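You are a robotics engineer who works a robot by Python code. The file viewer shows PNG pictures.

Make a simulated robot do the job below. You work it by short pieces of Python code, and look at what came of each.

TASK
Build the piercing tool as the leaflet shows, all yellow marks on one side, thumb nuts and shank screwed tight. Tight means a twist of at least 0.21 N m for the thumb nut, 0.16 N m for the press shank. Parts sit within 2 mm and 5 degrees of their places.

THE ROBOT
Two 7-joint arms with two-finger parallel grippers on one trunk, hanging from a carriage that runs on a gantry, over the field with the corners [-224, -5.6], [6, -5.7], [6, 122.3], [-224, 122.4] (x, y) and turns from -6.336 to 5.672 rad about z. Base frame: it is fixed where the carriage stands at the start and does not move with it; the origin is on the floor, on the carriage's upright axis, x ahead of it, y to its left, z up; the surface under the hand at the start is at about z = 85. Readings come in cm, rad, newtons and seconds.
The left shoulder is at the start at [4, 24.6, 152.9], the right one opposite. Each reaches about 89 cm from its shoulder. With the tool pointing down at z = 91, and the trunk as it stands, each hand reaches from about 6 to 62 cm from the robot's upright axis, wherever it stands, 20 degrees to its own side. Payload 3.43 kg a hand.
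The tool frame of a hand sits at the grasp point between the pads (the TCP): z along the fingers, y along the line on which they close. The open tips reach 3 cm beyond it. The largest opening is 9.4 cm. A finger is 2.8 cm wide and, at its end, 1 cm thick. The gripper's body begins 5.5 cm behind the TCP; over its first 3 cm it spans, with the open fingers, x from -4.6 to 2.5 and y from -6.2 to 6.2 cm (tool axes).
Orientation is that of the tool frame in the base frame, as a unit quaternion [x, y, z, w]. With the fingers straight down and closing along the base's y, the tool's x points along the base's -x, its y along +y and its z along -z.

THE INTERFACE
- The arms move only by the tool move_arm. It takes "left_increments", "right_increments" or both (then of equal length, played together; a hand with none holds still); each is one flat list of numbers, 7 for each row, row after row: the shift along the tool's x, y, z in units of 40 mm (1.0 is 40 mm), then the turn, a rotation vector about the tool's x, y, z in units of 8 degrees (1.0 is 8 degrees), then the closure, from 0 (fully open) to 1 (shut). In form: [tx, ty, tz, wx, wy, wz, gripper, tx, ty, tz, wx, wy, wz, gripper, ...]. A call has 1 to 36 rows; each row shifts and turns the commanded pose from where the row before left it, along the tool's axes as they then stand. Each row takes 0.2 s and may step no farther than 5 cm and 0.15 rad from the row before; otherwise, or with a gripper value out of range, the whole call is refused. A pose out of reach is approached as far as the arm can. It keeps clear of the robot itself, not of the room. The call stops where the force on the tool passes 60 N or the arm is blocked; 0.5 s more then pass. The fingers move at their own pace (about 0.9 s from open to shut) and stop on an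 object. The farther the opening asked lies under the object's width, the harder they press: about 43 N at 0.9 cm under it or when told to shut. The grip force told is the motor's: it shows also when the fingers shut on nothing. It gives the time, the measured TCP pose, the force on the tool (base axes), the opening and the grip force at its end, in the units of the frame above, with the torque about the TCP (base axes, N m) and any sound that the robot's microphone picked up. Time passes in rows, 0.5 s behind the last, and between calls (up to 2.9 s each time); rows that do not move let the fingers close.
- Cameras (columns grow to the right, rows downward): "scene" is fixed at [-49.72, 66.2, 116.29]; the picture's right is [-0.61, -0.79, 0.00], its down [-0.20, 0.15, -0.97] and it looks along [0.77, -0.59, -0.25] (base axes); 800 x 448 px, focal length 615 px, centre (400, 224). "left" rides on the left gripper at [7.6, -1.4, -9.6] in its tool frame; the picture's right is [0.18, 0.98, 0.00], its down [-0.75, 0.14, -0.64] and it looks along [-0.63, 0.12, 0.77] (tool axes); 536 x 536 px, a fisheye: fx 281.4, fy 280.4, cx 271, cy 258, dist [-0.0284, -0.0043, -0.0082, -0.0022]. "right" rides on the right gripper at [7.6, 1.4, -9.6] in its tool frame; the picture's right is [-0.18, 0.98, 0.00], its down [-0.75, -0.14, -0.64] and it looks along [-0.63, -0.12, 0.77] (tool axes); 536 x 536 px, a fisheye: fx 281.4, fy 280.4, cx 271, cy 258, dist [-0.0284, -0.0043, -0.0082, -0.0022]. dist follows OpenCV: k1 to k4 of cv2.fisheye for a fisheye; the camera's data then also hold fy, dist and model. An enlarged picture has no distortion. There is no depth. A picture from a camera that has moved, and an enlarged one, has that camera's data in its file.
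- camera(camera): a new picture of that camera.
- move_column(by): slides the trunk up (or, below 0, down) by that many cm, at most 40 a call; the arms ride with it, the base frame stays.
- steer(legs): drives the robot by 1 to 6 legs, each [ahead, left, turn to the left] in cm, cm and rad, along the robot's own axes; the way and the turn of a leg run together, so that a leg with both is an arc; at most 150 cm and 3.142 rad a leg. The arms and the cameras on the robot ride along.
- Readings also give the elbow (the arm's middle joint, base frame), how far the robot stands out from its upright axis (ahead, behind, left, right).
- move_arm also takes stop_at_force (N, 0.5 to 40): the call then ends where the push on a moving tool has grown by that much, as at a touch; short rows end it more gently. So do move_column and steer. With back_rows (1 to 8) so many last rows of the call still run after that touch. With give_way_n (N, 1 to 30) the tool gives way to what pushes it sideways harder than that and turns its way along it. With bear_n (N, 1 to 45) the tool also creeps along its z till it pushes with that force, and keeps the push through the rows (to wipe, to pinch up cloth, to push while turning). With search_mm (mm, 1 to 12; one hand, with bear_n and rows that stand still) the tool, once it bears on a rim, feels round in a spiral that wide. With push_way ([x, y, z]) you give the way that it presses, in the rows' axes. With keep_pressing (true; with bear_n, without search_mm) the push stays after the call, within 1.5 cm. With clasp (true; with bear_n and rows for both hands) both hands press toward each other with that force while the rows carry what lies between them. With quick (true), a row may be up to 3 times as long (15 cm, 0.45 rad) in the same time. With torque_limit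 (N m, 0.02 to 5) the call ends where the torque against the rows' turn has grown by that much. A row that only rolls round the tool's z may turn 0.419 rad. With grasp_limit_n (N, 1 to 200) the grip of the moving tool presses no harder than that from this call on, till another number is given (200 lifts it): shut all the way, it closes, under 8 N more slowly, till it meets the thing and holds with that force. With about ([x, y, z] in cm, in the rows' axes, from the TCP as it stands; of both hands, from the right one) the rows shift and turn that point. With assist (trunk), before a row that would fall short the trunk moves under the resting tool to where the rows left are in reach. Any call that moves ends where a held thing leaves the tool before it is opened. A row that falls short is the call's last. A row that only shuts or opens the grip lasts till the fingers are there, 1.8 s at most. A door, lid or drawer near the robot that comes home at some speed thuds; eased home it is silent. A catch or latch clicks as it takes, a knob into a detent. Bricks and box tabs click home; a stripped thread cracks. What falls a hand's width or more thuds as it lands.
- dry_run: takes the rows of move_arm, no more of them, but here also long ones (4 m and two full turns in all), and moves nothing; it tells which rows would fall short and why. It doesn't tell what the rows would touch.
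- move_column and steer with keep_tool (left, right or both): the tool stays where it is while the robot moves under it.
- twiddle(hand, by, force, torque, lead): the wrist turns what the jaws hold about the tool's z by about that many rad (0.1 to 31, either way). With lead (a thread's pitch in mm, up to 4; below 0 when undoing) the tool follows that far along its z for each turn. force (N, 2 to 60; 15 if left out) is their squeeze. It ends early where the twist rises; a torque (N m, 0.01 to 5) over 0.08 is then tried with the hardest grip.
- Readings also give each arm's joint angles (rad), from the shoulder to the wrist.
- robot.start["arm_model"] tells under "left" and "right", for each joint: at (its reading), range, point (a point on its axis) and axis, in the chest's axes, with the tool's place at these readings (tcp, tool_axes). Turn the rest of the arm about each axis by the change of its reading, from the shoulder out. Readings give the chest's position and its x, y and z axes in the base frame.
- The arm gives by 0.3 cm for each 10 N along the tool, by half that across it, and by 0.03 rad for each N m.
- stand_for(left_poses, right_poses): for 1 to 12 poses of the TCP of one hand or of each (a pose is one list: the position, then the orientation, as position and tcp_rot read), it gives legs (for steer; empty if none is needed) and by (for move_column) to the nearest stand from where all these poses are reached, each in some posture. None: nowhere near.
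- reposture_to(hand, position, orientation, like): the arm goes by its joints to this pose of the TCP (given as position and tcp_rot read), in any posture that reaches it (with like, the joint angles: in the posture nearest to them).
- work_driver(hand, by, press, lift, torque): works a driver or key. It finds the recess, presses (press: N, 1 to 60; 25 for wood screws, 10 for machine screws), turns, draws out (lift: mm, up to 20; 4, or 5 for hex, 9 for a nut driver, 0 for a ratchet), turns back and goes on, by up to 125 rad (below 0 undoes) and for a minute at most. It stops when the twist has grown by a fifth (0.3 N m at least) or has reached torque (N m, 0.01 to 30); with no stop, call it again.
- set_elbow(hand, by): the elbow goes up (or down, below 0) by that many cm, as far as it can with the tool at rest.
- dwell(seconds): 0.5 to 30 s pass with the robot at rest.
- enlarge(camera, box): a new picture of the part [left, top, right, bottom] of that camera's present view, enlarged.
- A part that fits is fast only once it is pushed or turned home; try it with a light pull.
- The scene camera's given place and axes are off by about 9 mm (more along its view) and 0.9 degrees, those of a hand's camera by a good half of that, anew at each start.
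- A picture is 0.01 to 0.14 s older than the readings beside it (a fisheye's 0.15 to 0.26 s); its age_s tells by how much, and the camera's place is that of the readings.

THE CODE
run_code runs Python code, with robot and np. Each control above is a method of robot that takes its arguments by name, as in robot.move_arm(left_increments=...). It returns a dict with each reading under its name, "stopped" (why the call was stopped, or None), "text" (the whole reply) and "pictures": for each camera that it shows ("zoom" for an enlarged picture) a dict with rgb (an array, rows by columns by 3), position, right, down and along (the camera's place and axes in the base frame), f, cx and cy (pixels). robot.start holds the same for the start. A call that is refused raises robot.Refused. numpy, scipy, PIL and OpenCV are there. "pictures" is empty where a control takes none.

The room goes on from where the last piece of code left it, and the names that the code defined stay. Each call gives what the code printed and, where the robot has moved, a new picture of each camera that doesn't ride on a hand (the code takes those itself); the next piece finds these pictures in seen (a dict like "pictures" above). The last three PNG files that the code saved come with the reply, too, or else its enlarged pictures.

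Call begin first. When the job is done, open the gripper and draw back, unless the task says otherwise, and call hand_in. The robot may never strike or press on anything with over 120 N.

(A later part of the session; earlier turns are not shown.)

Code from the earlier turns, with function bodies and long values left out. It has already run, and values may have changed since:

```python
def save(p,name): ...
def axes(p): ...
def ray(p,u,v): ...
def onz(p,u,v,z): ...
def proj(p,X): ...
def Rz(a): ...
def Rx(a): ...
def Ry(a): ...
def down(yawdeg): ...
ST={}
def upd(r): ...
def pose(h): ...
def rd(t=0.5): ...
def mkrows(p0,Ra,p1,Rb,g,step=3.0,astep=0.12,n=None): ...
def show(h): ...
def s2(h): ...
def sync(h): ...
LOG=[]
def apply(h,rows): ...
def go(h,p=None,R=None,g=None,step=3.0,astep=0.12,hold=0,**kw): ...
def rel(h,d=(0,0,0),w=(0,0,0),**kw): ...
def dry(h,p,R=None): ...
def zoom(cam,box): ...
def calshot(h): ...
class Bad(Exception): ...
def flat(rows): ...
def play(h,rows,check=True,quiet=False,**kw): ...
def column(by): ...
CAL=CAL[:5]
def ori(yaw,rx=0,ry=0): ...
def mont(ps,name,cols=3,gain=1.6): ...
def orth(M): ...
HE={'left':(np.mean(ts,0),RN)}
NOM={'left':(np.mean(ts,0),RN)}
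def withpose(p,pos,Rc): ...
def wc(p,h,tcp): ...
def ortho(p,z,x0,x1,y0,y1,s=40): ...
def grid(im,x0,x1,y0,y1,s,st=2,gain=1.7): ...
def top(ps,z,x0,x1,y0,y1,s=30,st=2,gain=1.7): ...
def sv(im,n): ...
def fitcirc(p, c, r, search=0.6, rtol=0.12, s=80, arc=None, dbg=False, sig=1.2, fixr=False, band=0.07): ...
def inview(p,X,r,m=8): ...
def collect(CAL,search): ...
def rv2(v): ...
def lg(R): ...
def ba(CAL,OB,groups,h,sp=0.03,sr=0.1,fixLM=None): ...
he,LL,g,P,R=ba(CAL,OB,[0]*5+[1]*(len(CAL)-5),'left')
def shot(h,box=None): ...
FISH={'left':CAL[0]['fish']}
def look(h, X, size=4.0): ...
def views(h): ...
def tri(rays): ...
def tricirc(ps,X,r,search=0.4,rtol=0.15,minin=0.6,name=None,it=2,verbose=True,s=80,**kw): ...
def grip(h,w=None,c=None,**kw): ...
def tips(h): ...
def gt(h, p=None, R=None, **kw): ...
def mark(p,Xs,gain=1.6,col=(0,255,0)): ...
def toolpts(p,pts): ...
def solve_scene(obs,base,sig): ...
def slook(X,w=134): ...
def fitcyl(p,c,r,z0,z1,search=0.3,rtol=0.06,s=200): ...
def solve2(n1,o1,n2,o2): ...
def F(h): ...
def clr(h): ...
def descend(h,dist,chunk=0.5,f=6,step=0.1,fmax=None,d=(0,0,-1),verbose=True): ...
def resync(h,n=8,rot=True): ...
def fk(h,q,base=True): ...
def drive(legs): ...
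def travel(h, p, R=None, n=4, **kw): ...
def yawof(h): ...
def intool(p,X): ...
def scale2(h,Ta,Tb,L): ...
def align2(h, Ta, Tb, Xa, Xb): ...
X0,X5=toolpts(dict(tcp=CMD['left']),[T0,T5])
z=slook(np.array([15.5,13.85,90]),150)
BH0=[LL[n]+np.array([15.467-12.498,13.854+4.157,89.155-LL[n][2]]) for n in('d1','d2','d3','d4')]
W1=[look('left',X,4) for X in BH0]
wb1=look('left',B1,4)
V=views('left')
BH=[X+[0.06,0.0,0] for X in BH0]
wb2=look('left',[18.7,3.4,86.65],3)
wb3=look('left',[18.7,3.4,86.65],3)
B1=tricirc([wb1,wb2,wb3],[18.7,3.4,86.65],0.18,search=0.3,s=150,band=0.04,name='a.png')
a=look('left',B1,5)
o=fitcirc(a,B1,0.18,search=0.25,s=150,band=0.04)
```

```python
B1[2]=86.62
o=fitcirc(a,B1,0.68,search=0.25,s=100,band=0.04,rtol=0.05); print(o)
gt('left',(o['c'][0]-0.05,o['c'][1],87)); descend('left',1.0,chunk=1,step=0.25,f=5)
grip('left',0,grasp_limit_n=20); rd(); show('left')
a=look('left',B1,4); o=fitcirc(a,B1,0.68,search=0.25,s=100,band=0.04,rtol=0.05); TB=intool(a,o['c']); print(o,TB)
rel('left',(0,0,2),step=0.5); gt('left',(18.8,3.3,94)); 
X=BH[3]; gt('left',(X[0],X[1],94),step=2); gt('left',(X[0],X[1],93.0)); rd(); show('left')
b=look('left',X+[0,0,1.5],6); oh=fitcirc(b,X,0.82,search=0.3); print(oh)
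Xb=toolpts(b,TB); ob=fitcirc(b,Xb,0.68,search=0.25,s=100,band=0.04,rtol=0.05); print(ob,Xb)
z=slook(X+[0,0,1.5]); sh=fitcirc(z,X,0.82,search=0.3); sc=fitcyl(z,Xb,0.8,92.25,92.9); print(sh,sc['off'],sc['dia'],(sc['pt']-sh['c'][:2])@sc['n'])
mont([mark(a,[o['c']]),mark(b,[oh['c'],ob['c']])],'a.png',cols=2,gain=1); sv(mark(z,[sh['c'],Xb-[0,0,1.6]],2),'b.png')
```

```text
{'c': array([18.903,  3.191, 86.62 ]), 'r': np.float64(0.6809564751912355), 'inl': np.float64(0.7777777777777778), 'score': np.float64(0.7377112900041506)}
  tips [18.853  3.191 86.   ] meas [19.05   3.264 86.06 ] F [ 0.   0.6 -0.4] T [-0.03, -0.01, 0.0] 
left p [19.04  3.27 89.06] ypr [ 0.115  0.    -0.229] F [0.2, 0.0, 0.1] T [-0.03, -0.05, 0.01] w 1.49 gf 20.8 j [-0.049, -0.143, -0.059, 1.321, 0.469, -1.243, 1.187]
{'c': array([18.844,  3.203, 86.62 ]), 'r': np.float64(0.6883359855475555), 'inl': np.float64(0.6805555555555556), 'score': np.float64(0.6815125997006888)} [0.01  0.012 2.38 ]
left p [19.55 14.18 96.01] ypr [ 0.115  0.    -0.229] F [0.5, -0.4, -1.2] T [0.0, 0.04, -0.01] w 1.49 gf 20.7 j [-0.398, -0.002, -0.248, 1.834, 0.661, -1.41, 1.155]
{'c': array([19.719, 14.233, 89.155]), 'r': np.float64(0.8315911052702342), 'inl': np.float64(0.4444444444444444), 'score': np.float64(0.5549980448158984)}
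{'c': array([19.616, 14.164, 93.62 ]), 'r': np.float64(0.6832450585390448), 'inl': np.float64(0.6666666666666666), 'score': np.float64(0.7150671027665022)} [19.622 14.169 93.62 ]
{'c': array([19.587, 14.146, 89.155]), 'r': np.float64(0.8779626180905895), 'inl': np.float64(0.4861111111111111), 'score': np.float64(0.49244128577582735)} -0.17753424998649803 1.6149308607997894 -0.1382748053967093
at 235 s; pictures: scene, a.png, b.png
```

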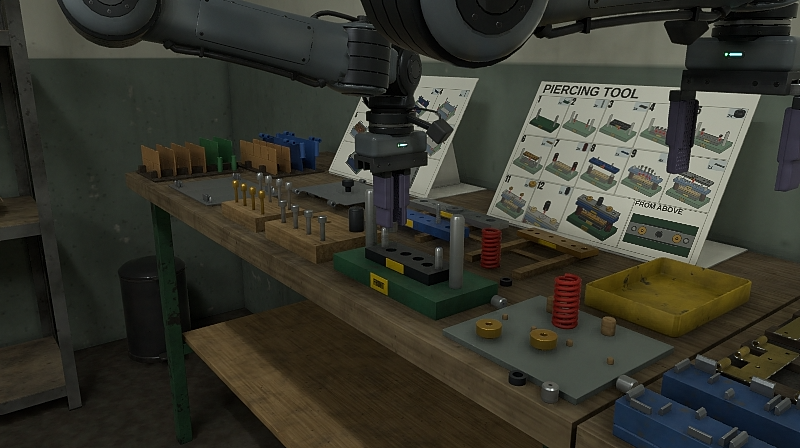

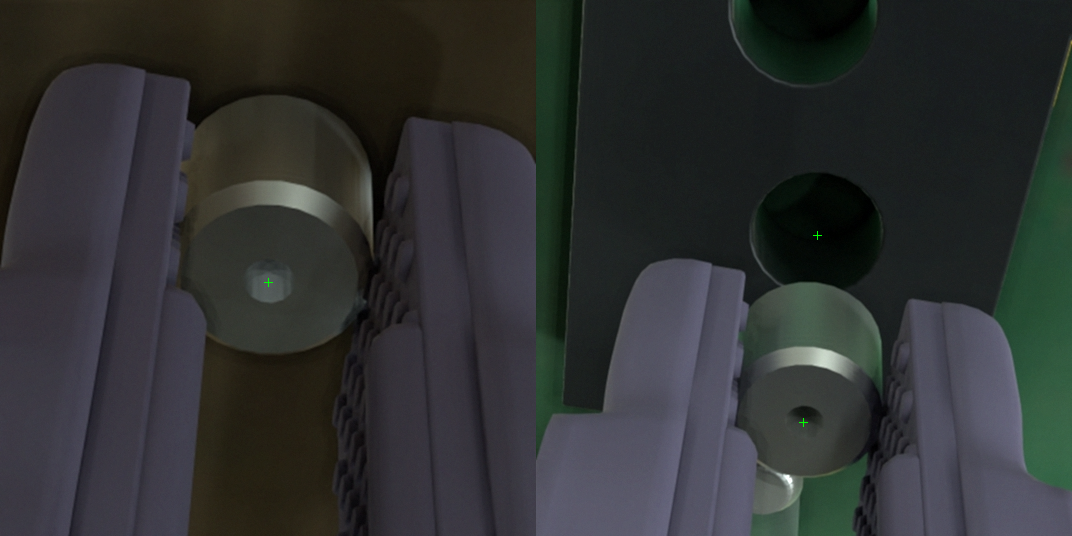

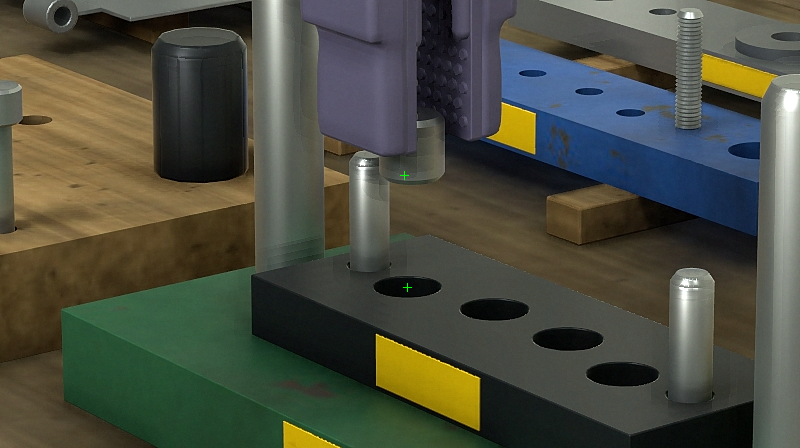

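```python
def btn_align(X,TB,h='left',scene=True,zlow=None):
    rd(); b=look(h,X+[0,0,1.0],6); Xb=toolpts(b,TB)
    oh=fitcirc(b,X,0.825,search=0.3,rtol=0.02,fixr=True); ob=fitcirc(b,Xb,0.68,search=0.25,s=100,band=0.04,rtol=0.03)
    e=oh['c'][:2]-ob['c'][:2]; print('hand: hole-button',e,oh['inl'],ob['inl'])
    z=slook(X+[0,0,1.5]); sh=fitcirc(z,X,0.84,search=0.25); t=tips(h)[2]; sc=fitcyl(z,Xb,0.8,t-0.75,t-0.2); es=(sh['c'][:2]-sc['pt'])@sc['n']; print('scene: hole-button',es,'hand gives',e@sc['n'],'dia',sc['dia'])
    mont([mark(b,[oh['c'],ob['c']]),mark(z,[sh['c'],[*sc['pt'],t-1]],2)],'a.png',cols=2,gain=1)
    return e,es,sc['n']
t=tips('left'); gt('left',t+[0.11,0.07,0],down(-10))
e,es,n=btn_align(BH[3],TB)
rel('left',(e[0],e[1],-1.0),step=0.5); descend('left',1.6,chunk=1.6,step=0.3,f=4)
e2,es2,n=btn_align(BH[3],TB)
```

```text
hand: hole-button [ 0.051 -0.056] 0.5138888888888888 0.5972222222222222
scene: hole-button 0.005783607503917532 hand gives -0.014259560383935364 dia 1.5999315786412431
  tips [19.793 14.172 90.4  ] meas [19.78  14.171 90.44 ] F [-0.3 -0.3  0.8] T [-0.01, 0.04, -0.01] 
hand: hole-button [-0.122  0.066] 0.3194444444444444 0.6805555555555556
scene: hole-button -0.005664011201551375 hand gives -0.018958006287860048 dia 1.6049314824619483
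at 240 s; pictures: scene, a.png
```

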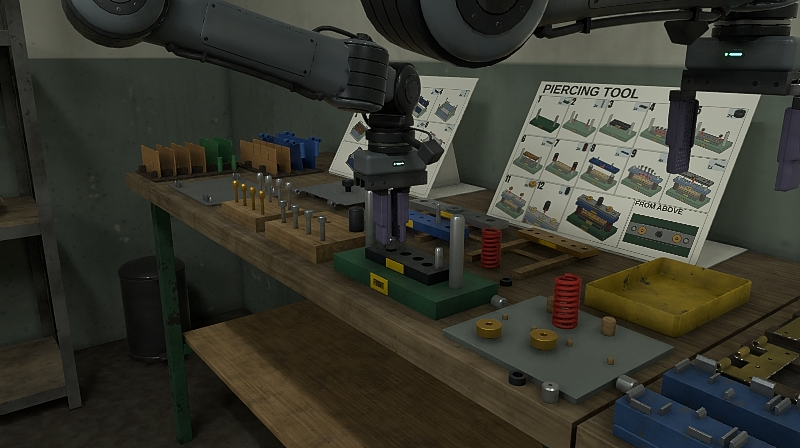

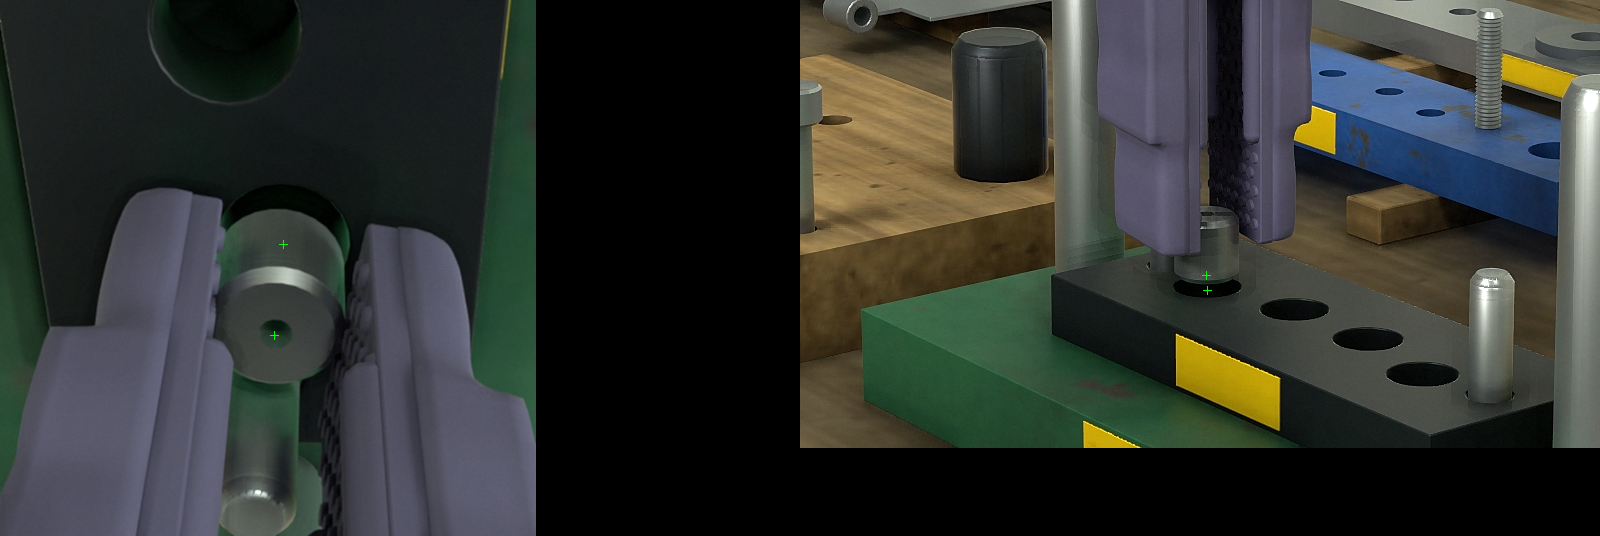

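```python
rel('left',(-0.07,0.05,0)); r=descend('left',1.1,chunk=0.4,f=6)
z=slook(BH[3]+[0,0,1.5]); a=look('left',BH[3],5); mont([a,z],'a.png',cols=2)
```

```text
tips [19.723 14.222 90.   ] meas [19.754 14.152 90.   ] F [-0.1  0.1 -0.2] T [-0.01, 0.02, 0.01] 
  tips [19.723 14.222 89.6  ] meas [19.805 14.268 89.51 ] F [ 0.6  0.1 -0.5] T [0.0, -0.03, -0.02] 
  tips [19.723 14.222 89.3  ] meas [19.721 14.107 89.25 ] F [-0.2  0.6  0.3] T [0.0, -0.04, -0.01]
at 245 s; pictures: scene, a.png
```

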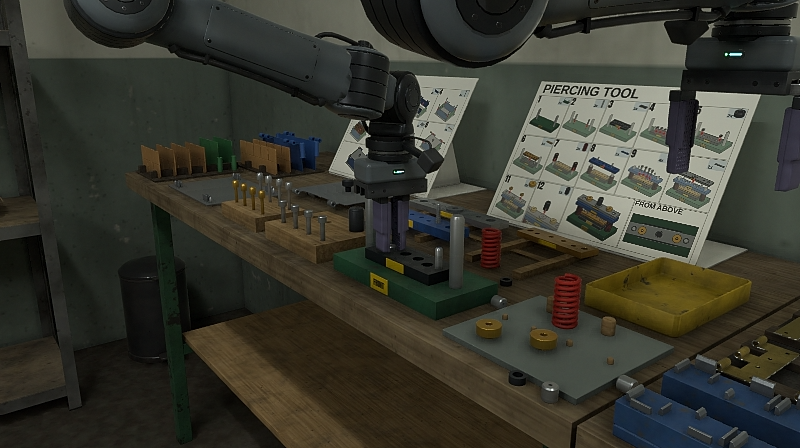

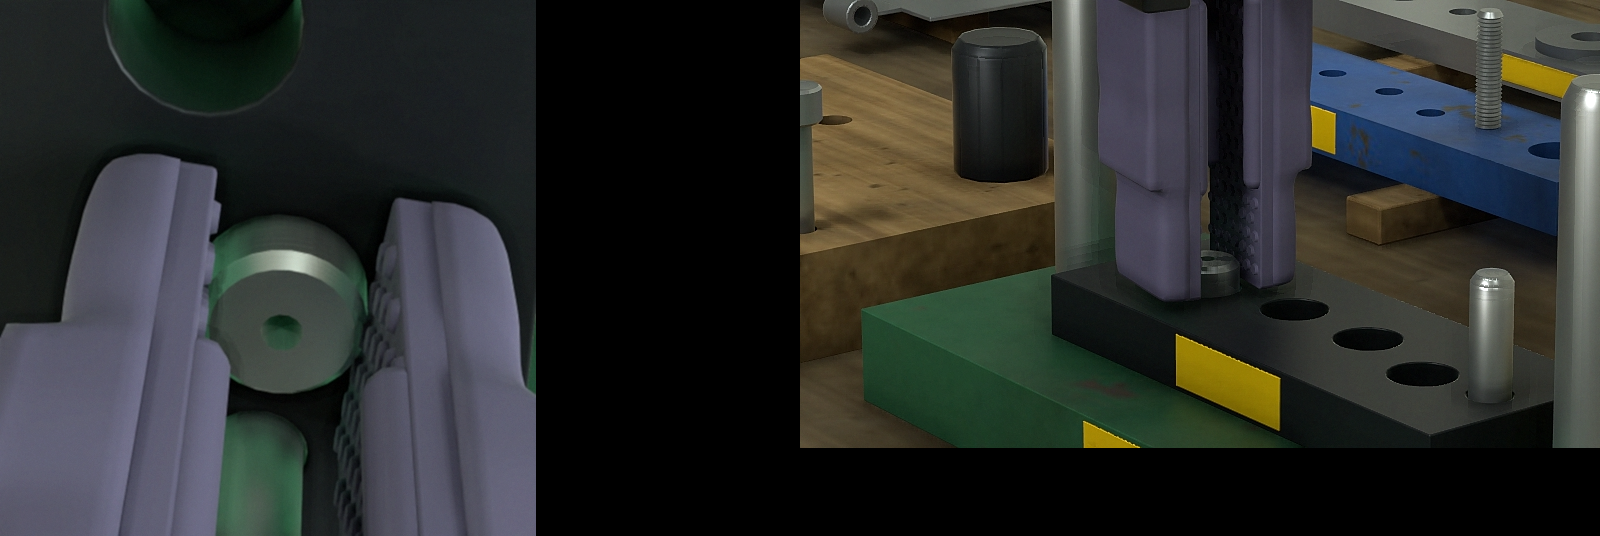

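```python
r=grip('left',2.2); rd(); print([l for l in r['text'].split('\n') if 'sound' in l or 'hear' in l])
rel('left',(0,0,4),step=1); rd()
z=slook(BH[3]+[0,0,1.5]); a=look('left',BH[3],5); mont([a,z],'a.png',cols=2)
gt('left',(19.7,14.2,100))
for p in ((2,10,103),(-10,14,103),(-20,15,103),(-20,15,89),(-16,22.5,89)):
    for y in (0,-90,-180): print(p,y,dry('left',p,down(y))[:200])
```

```text
[]
(2, 10, 103) 0 every row is in reach
(2, 10, 103) -90 every row is in reach
(2, 10, 103) -180 every row is in reach
(-10, 14, 103) 0 every row is in reach
(-10, 14, 103) -90 every row is in reach
(-10, 14, 103) -180 every row is in reach
(-20, 15, 103) 0 left hand would fall short: row 12, 13, 14 (row 12: the arm would meet the robot's body; short by 0.9 cm and 0.0 rad; the last pose is in reach with the trunk moved by -30.0 cm; with assist the robot 
(-20, 15, 103) -90 left hand would fall short: row 13, 14 (row 13: the arm would meet the robot's body; short by 2.5 cm and 0.087 rad; the last pose is in reach with the trunk moved by -30.0 cm; with assist the robot lo
(-20, 15, 103) -180 left hand would fall short: row 22, 23, 24, 25 (row 22: the arm would meet the robot's body; short by 1.1 cm and 0.087 rad; the last pose is in reach with the trunk moved by -30.0 cm; with assist the 
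(-20, 15, 89) 0 left hand would fall short: row 13, 14, 15 (row 13: the arm would meet the robot's body; short by 1.9 cm and 0.0 rad; the last pose is in reach with the trunk moved by -45.0 cm; with assist the robot 
(-20, 15, 89) -90 left hand would fall short: row 13, 14, 15 (row 13: the arm would meet the robot's body; short by 1.9 cm and 0.07 rad; the last pose is in reach with the trunk moved by -45.0 cm; with assist the robot
(-20, 15, 89) -180 left hand would fall short: row 22, 23, 24, 25 (row 22: the arm would meet the robot's body; short by 0.8 cm and 0.052 rad; the last pose is in reach with the trunk moved by -45.0 cm; with assist the 
(-16, 22.5, 89) 0 left hand would fall short: row 14 (row 14: the arm would meet the robot's body; short by 1.8 cm and 0.0 rad; the last pose is in reach with the trunk moved by -35.0 cm; with assist the robot looks fo
(-16, 22.5, 89) -90 left hand would fall short: row 14 (row 14: the arm would meet the robot's body; short by 2.4 cm and 0.087 rad; the last pose is in reach with the trunk moved by -5.0 cm; with assist the robot looks f
(-16, 22.5, 89) -180 left hand would fall short: row 25 (row 25: the arm would meet the robot's body; short by 1.1 cm and 0.087 rad; the last pose is in reach with the trunk moved by -5.0 cm; with assist the robot looks f
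at 249 s; pictures: scene, a.png
```

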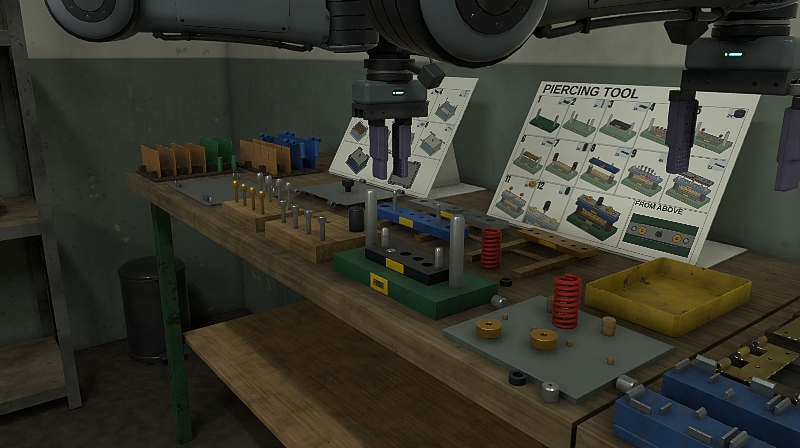

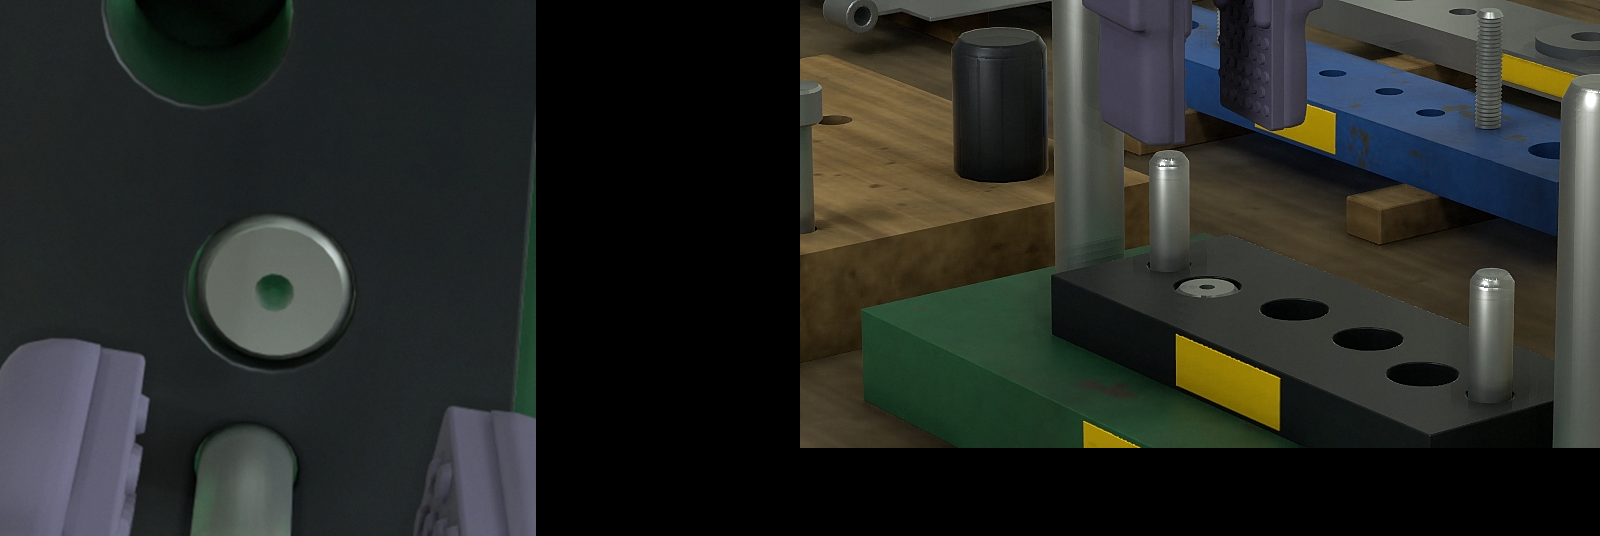

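```python
gt('left',(30,14,103),down(-45)); gt('left',(40,12,103),down(-90))
ts=[];Rs=[]
CALR=[]; CALL=CAL; CAL=CALR
sync('right')
for p,yaw,tilt in [((-10,10,104),-90,(0,0)),((2,2,104),-90,(0,0)),((12,2,103),-90,(0,0)),((12,-4,100),-90,(0,0)),((12,0,103),-45,(0,0)),((14,0,103),0,(0,0)),((14,-6,98),0,(0,0)),((12,0,103),-90,(-15,0)),((10,0,103),-135,(0,0)),((8,0,103),-180,(0,0)),((8,-6,98),-180,(0,0)),((8,0,103),-180,(0,-15)),((8,2,103),-90,(0,0))]:
    try:
        go('right',p,ori(yaw,*tilt)); d=calshot('right'); print(LOG[-1][1],np.degrees(LOG[-1][2]),ST['right_joint angles'])
    except Bad as e: print(p,yaw,tilt,str(e)[:200])
for d in CALR:
    p,R=d['meas']; f=d['fish']; ts.append(R.T@(np.array(f['position'])-p)); Rs.append(R.T@axes(f).T)
NOM['right']=(np.mean(ts,0),orth(np.mean(Rs,0))); HE['right']=NOM['right']; FISH['right']=CALR[0]['fish']; print(NOM['right'])
d=CALR[2]; sv(top([wc(q,'right',d['cmd']) for q in [d['fish']]+d['tiles']],87.5,-4,44,-18,24,s=26,gain=1.2),'a.png')
```

```text
[-0.06 -0.03 -0.04] [-0.081  0.081 -0.   ] [-0.222, -0.01, -0.3, 1.904, -0.55, -1.714, 0.824]
[-0.14  0.11  0.01] [-0.     0.162 -0.   ] [0.131, -0.133, -0.532, 1.492, -0.433, -1.681, 0.963]
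(12, 2, 103) -90 (0, 0) dry: right hand would fall short: row 2, 3, 4 (row 2: the arm would meet the robot's body; short by 2.4 cm and 0.0 rad; another posture of the arm reaches the last pose; with assist the robot looks fo
(12, -4, 100) -90 (0, 0) dry: right hand would fall short: row 2, 3, 4, 5 (row 2: the arm would meet the robot's body; short by 2.5 cm and 0.0 rad; the last pose is in reach with the trunk moved by -5.0 cm; with assist the ro
(12, 0, 103) -45 (0, 0) dry: right hand would fall short: row 3, 4, 5, 6, 7 (row 3: the arm would meet the robot's body; short by 1.5 cm and 0.105 rad; another posture of the arm reaches the last pose; with assist the robot 
(14, 0, 103) 0 (0, 0) dry: right hand would fall short: row 5, 6, 7, 8, 9, 10, 11, 12, 13, 14 (row 5: the arm would meet the robot's body; short by 0.8 cm and 0.105 rad; another posture of the arm reaches the last pose; wi
(14, -6, 98) 0 (0, 0) dry: right hand would fall short: row 3, 4, 5, 6, 7, 8, 9, 10, 11, 12, 13, 14 (row 3: the arm would meet the robot's body; short by 1.1 cm and 0.105 rad; the last pose is in reach with the trunk moved
[-0.21  0.17 -0.08] [-0.195  0.038 -0.332] [0.374, -0.119, -1.007, 1.271, -0.218, -1.421, 1.22]
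[-0.21  0.07 -0.04] [ 0.132 -0.318  0.028] [0.543, -0.241, -0.709, 0.937, -1.208, -1.37, 2.695]
(8, 0, 103) -180 (0, 0) dry: right hand would fall short: row 4, 5, 6, 7 (row 4: the arm would meet the robot's body; short by 0.2 cm and 0.052 rad; the last pose is in reach with the trunk moved by 5.0 cm; with assist the r
[-0.23  0.02 -0.01] [ 0.    -0.229  0.115] [0.562, -0.265, -0.642, 0.721, -0.527, -1.283, 2.738]
(8, 0, 103) -180 (0, -15) dry: right hand would fall short: row 3 (row 3: the arm would meet the robot's body; short by 2.2 cm and 0.07 rad; another posture of the arm reaches the last pose; with assist the robot looks for a p
[-0.07  0.11  0.02] [0.    0.    0.162] [0.463, -0.213, -0.654, 1.049, -1.351, -1.445, 2.016]
(array([ 7.702,  1.53 , -9.676]), array([[-0.185, -0.753, -0.631],
       [ 0.983, -0.142, -0.118],
       [-0.   , -0.642,  0.766]]))
at 268 s; pictures: scene, a.png
```

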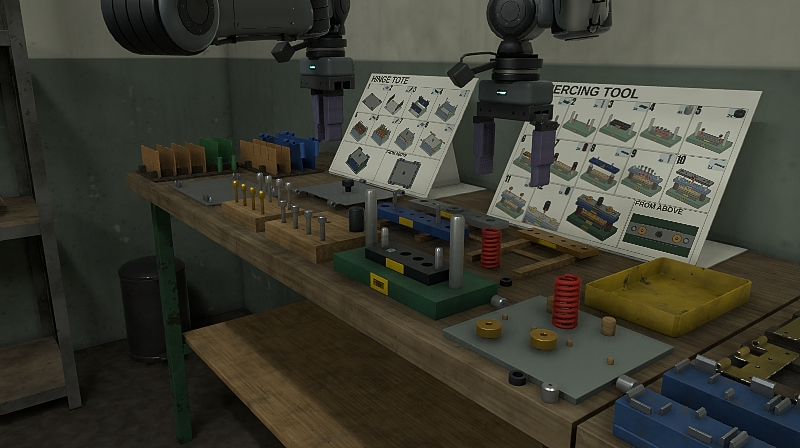

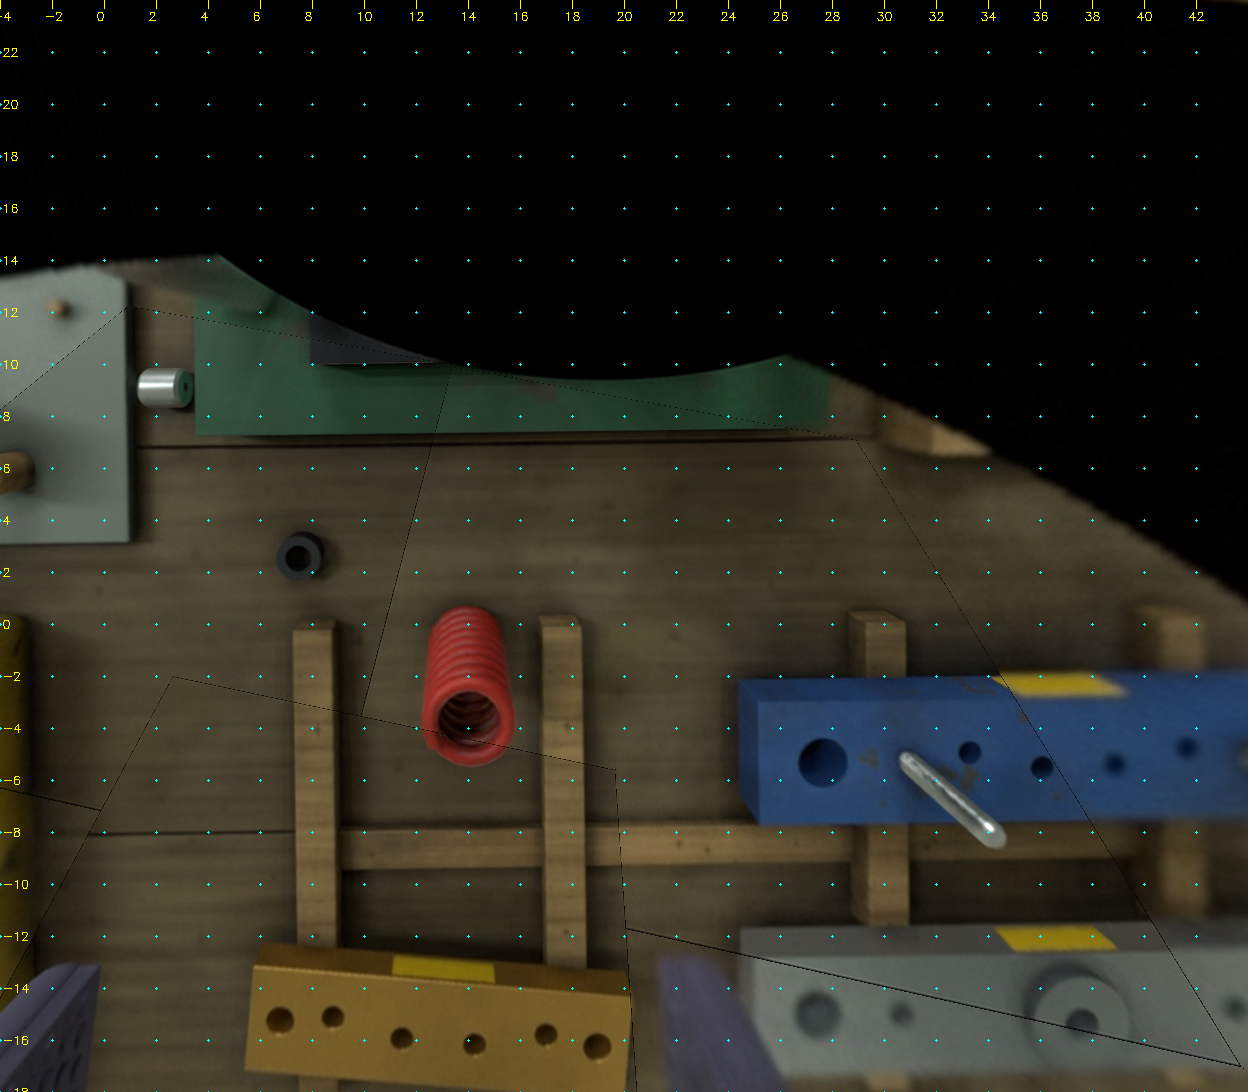

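```python
go('right',(-5,4,108)); go('right',(-22,2,112),ori(-90,-20)); go('right',(-24,-4,124),ori(-90,-45)); show('right')
gt('left',(22,12,102),down(-90))
r=drive([[0,-24,0]]); show('left')
travel('left',(-8,12,100),down(-90),n=5); resync('left',5); gt('left',(-8,12,100),down(-90))
V=views('left'); VM1=V; sv(top(V,85.8,-28,8,-2,28,s=34),'a.png'); show('left')
```

```text
right p [-24.15  -3.99 123.98] ypr [-90.087 -44.716   0.211] F [0.3, -0.5, 0.5] T [0.01, 0.01, -0.03] w 9.41 gf 0.0 j [1.52, 1.063, -1.939, 2.306, -0.782, -0.976, 2.449]
None [-24.1, 42.13, -1.582] [-24.0, 42.22, 155.12]
left p [ -1.86  12.29 104.93] ypr [-89.757  -0.243  -0.081] F [0.1, -0.4, -0.5] T [0.0, -0.06, 0.02] w 2.19 gf 0.1 j [-0.401, 0.07, -0.12, 2.098, 0.143, -1.689, 0.012]
resync [ 0.218 -0.022 -0.006] [-0.113  0.016  0.146] 5
left p [ -8.17  12.   102.91] ypr [-90.324   0.163   0.324] F [-0.4, -0.1, -0.4] T [-0.04, 0.01, 0.03] w 2.19 gf 0.0 j [-0.325, 0.143, -0.349, 2.005, 0.159, -1.658, 0.225]
at 283 s; pictures: scene, a.png
```

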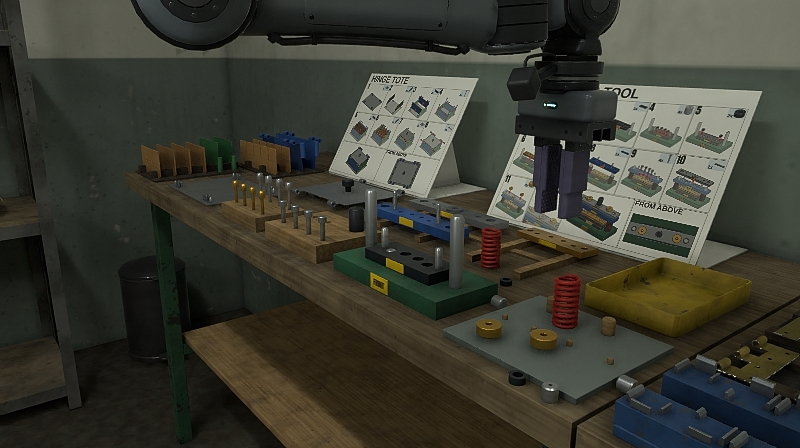

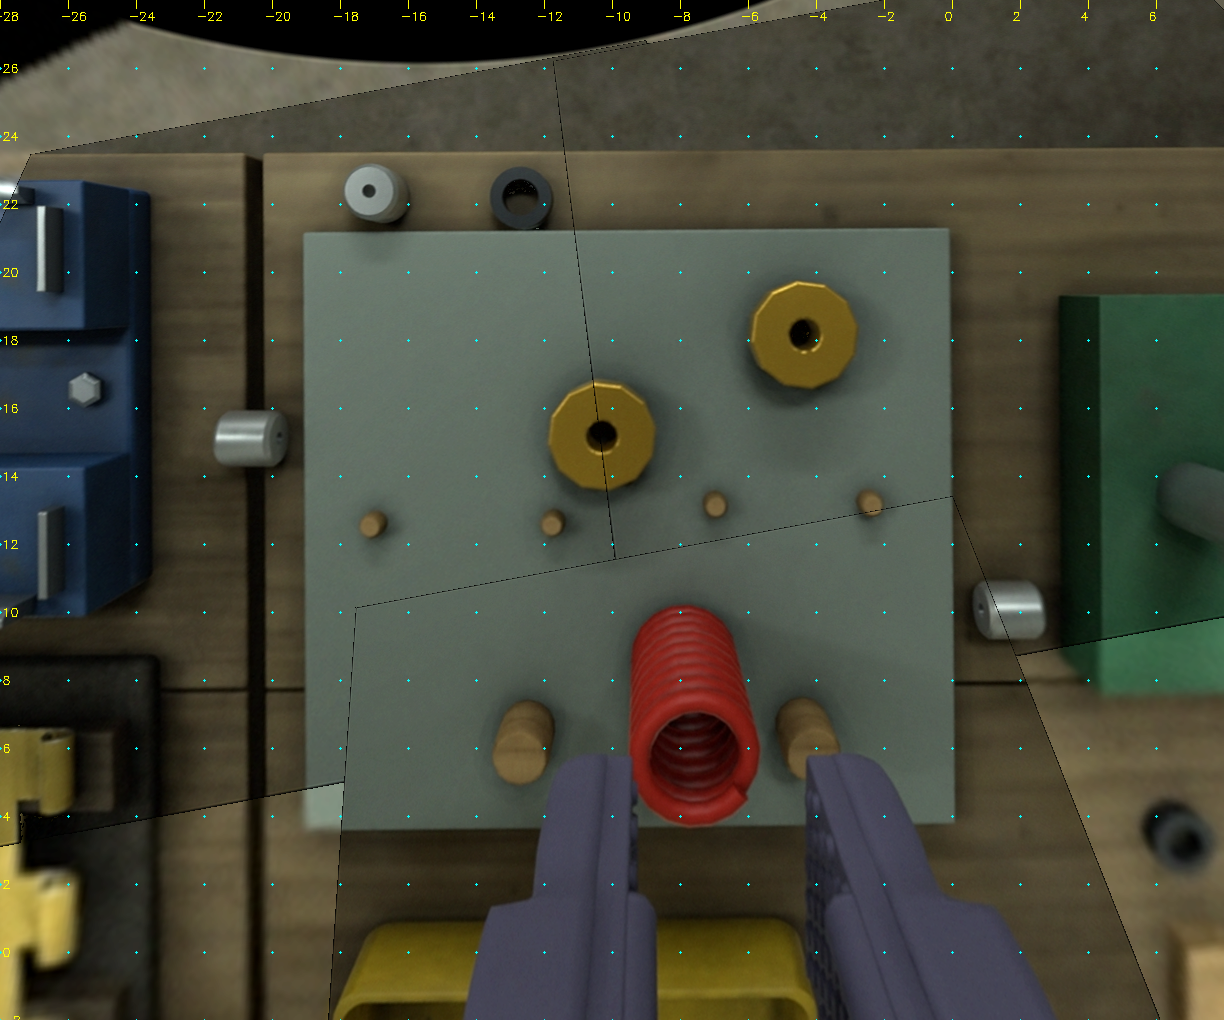

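```python
grip('left',2.4)
travel('left',(-16.9,16,96),down(-90),n=3); rd(); VM2=views('left'); w1=look('left',[-16.9,22.3,86.62],3)
gt('left',(-16.9,22.3,92)); rd(); w2=look('left',[-16.9,22.3,86.62],3)
resync('left',5); show('left')
B2=tricirc([w1,w2]+VM1[1:],[-16.9,22.3,86.62],0.68,search=0.3,s=100,band=0.04,rtol=0.04,minin=0.5)
SP2=tricirc(VM1[1:]+VM2[1:],[-12.7,22.2,85.85],0.9,search=0.3,s=80,band=0.05,rtol=0.06,minin=0.5)
N1=tricirc(VM1[1:]+VM2[1:],[-10.3,15.3,86.9],0.44,search=0.4,minin=0.5); N2=tricirc(VM1[1:]+VM2[1:],[-4.6,18.1,86.9],0.44,search=0.4,minin=0.5)
sv(top(VM2,85.8,-28,8,-2,28,s=34),'a.png')
z=slook(np.array([-18,19,86]),134); save(z,'b.png')
```

```text
resync [-0.102  0.042 -0.052] [ 0.211 -0.34  -0.324] 5
left p [-16.97  22.43  95.03] ypr [-90.324   0.244   0.242] F [0.8, 1.0, -0.4] T [0.03, 0.0, 0.02] w 2.36 gf 0.1 j [-0.328, 0.293, -0.805, 1.843, 0.271, -1.41, 0.585]
[-16.829  22.303  86.764] dia [1.352 1.347 1.367] err [0.017, 0.044, 0.033]
[-12.716  22.183  85.783] dia [1.802 1.934] err [0.025, 0.025]
[-10.221  15.465  87.46 ] dia [0.836 0.844] err [0.009, 0.009]
[-4.603 18.251 87.326] dia [0.852 0.827] err [0.001, 0.001]
at 288 s; pictures: scene, a.png, b.png
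```

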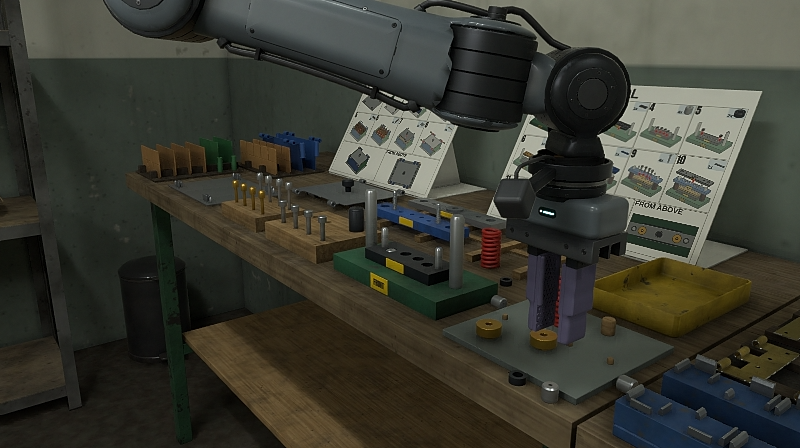

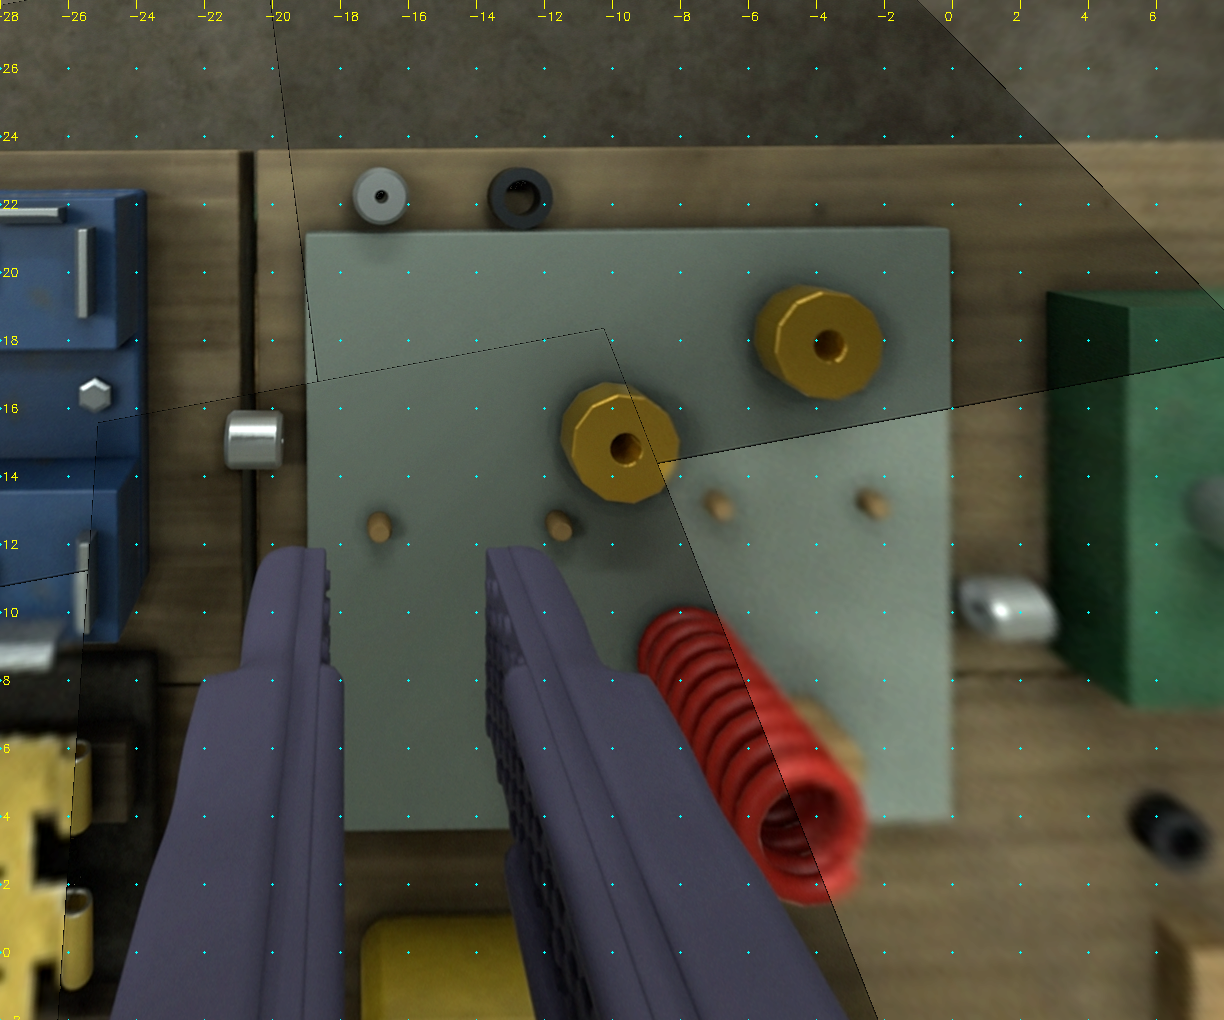

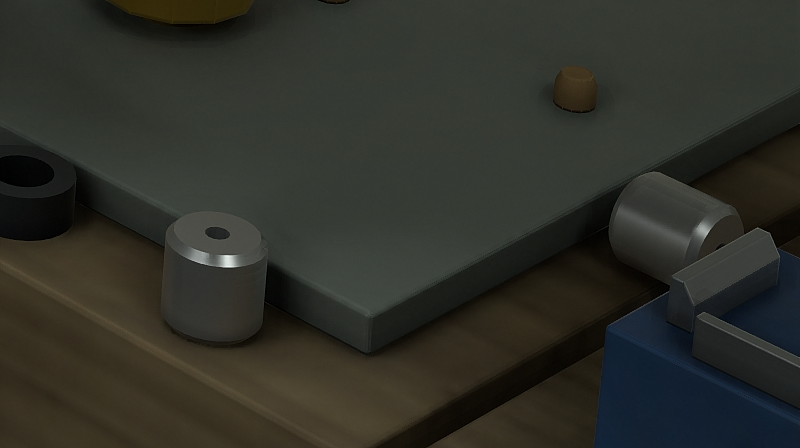

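```python
def pick_btn(B,h='left'):
    B=np.array([B[0],B[1],86.62]); gt(h,(B[0],B[1],88),step=1.5); rd()
    a=look(h,B,5); o=fitcirc(a,B,0.68,search=0.35,s=100,band=0.04,rtol=0.04); print(o)
    if o['inl']<0.5: mont([a],'a.png'); raise Bad('fit')
    gt(h,(o['c'][0],o['c'][1],87)); r=descend(h,1.0,chunk=1,step=0.25,f=5)
    grip(h,0,grasp_limit_n=20); rd(); show(h)
    a=look(h,B,4); o=fitcirc(a,B,0.68,search=0.25,s=100,band=0.04,rtol=0.05); TB=intool(a,o['c']); print(o,TB)
    rel(h,(0,0,2),step=0.5); rd(); b=look(h,tips(h),5); mont([a,b],'a.png',cols=2)
    return TB
gt('left',(B2[0],B2[1],91),down(-90))
TB=pick_btn(B2)
gt('left',(-16.9,20,95)); gt('left',(-12,14,100)); gt('left',(-4,12,101)); show('left')
```

```text
{'c': array([-16.697,  22.345,  86.62 ]), 'r': np.float64(0.6775783928920296), 'inl': np.float64(0.8611111111111112), 'score': np.float64(0.7539816575205514)}
  tips [-16.697  22.345  86.   ] meas [-16.691  22.343  85.99 ] F [-0.1 -0.3  0.8] T [0.02, 0.01, -0.01] 
left p [-16.68  22.33  89.  ] ypr [-89.839   0.244  -0.405] F [0.3, -0.3, 0.3] T [0.02, -0.01, 0.01] w 1.46 gf 20.8 j [-0.344, 0.206, -0.712, 1.639, 0.206, -1.236, 0.555]
{'c': array([-16.693,  22.404,  86.62 ]), 'r': np.float64(0.6820221864237216), 'inl': np.float64(0.6944444444444444), 'score': np.float64(0.8422690675771372)} [0.059 0.004 2.38 ]
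left p [ -3.98  12.08 103.97] ypr [-89.837  -0.162  -0.324] F [-0.1, 0.2, -0.3] T [-0.02, 0.01, -0.03] w 1.46 gf 20.5 j [-0.384, 0.091, -0.194, 2.063, 0.159, -1.667, 0.072]
at 299 s; pictures: scene, a.png
```

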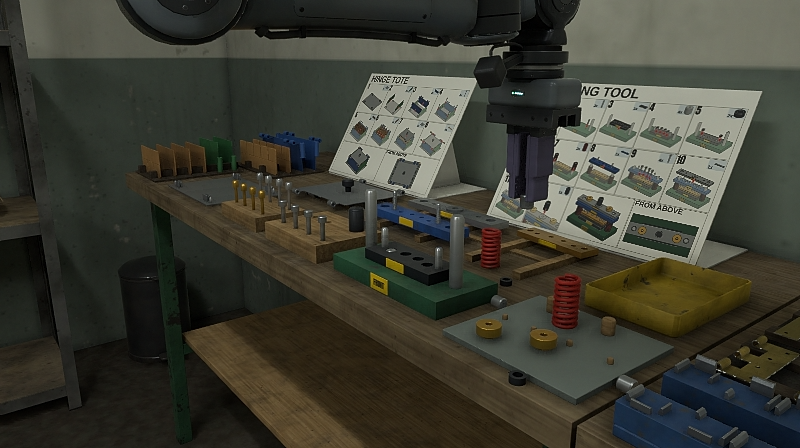

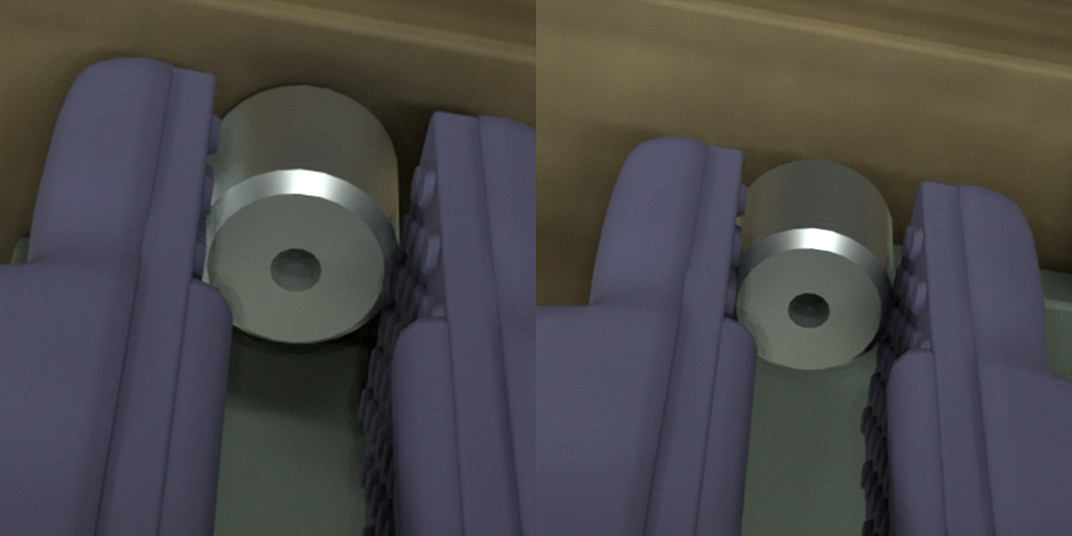

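```python
X=BH[0]
gt('left',(3,9,100),down(-120)); gt('left',(X[0],X[1],100),down(-171.5)); travel('left',(X[0],X[1],93.2),n=3); resync('left',6); gt('left',(X[0],X[1],93.0),down(-171.5))
e,es,n=btn_align(X,TB); show('left')
```

```text
resync [ 0.058  0.081 -0.033] [0.049 0.186 0.232] 6
hand: hole-button [-0.064 -0.074] 0.4444444444444444 0.6944444444444444
scene: hole-button -0.06746644137961032 hand gives -0.09751485137603087 dia 1.6099196380291998
left p [11.44 14.05 96.01] ypr [-171.739   -0.114   -0.008] F [-0.2, 0.5, 0.7] T [0.0, -0.01, -0.01] w 1.46 gf 20.5 j [-0.333, -0.162, 0.419, 1.824, 0.028, -1.456, -1.89]
at 307 s; pictures: scene, a.png
```

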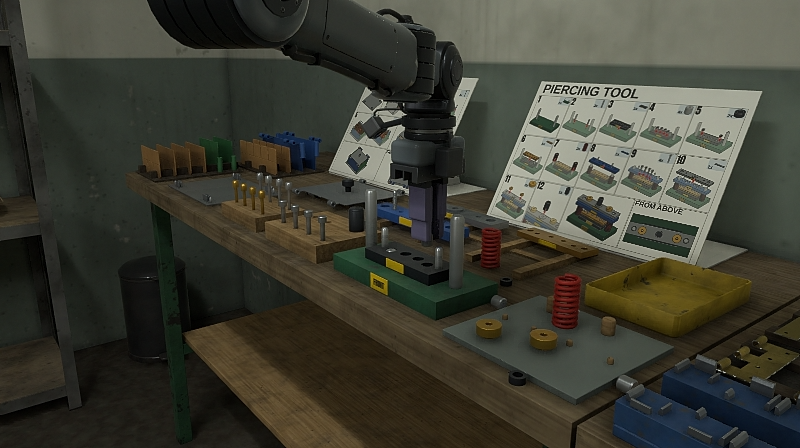

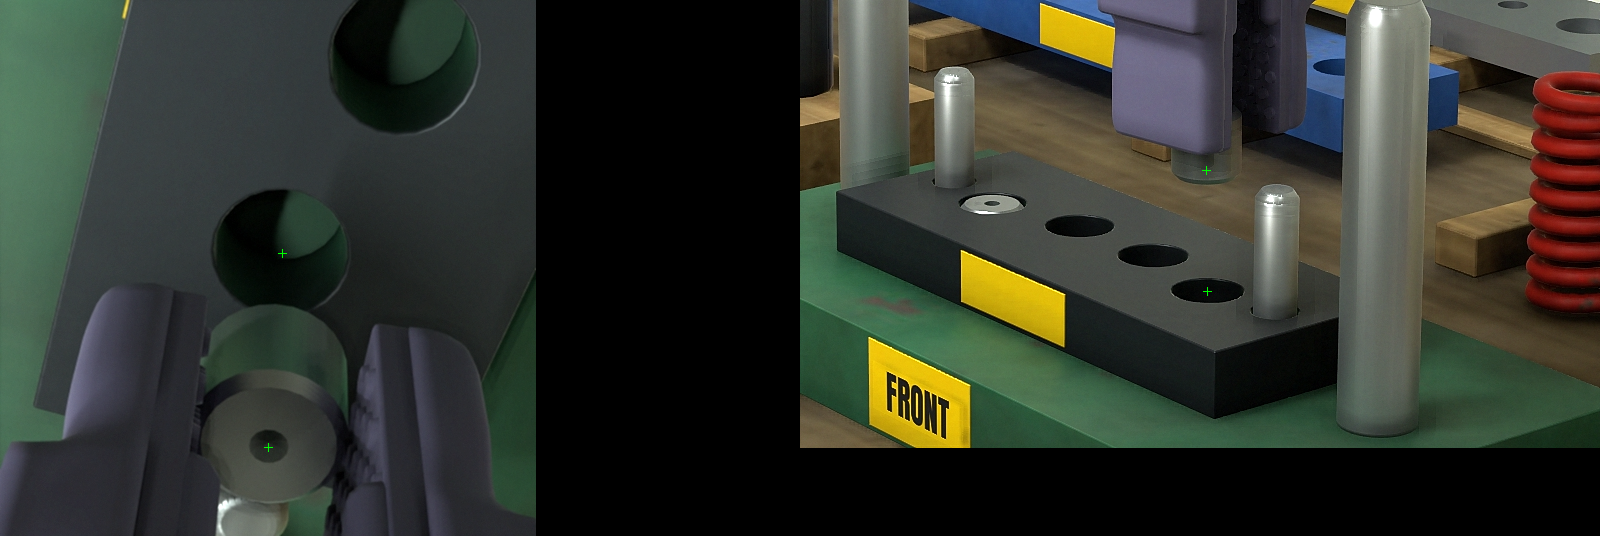

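```python
rel('left',(-0.05,-0.06,-1.0),step=0.5); descend('left',1.6,chunk=1.6,step=0.3,f=4)
e2,es2,n=btn_align(X,TB)
if abs(es2)<0.08:
    r=descend('left',1.05,chunk=0.35,f=6)
    if not r['stopped'] and abs(F('left')[2])<3:
        grip('left',2.2); rd(); rel('left',(0,0,4),step=1); rd()
z=slook(X+[0,0,1.5]); a=look('left',X,5); mont([a,z],'b.png',cols=2)
```

```text
tips [11.381 14.094 90.4  ] meas [11.484 14.13  90.33 ] F [-0.6 -0.5 -0.9] T [0.01, -0.01, -0.01] 
hand: hole-button [-0.05   0.044] 0.3611111111111111 0.7222222222222222
scene: hole-button -0.18360340851488302 hand gives 0.0015403495819048677 dia 1.5899206367221388
at 310 s; pictures: scene, a.png, b.png
```

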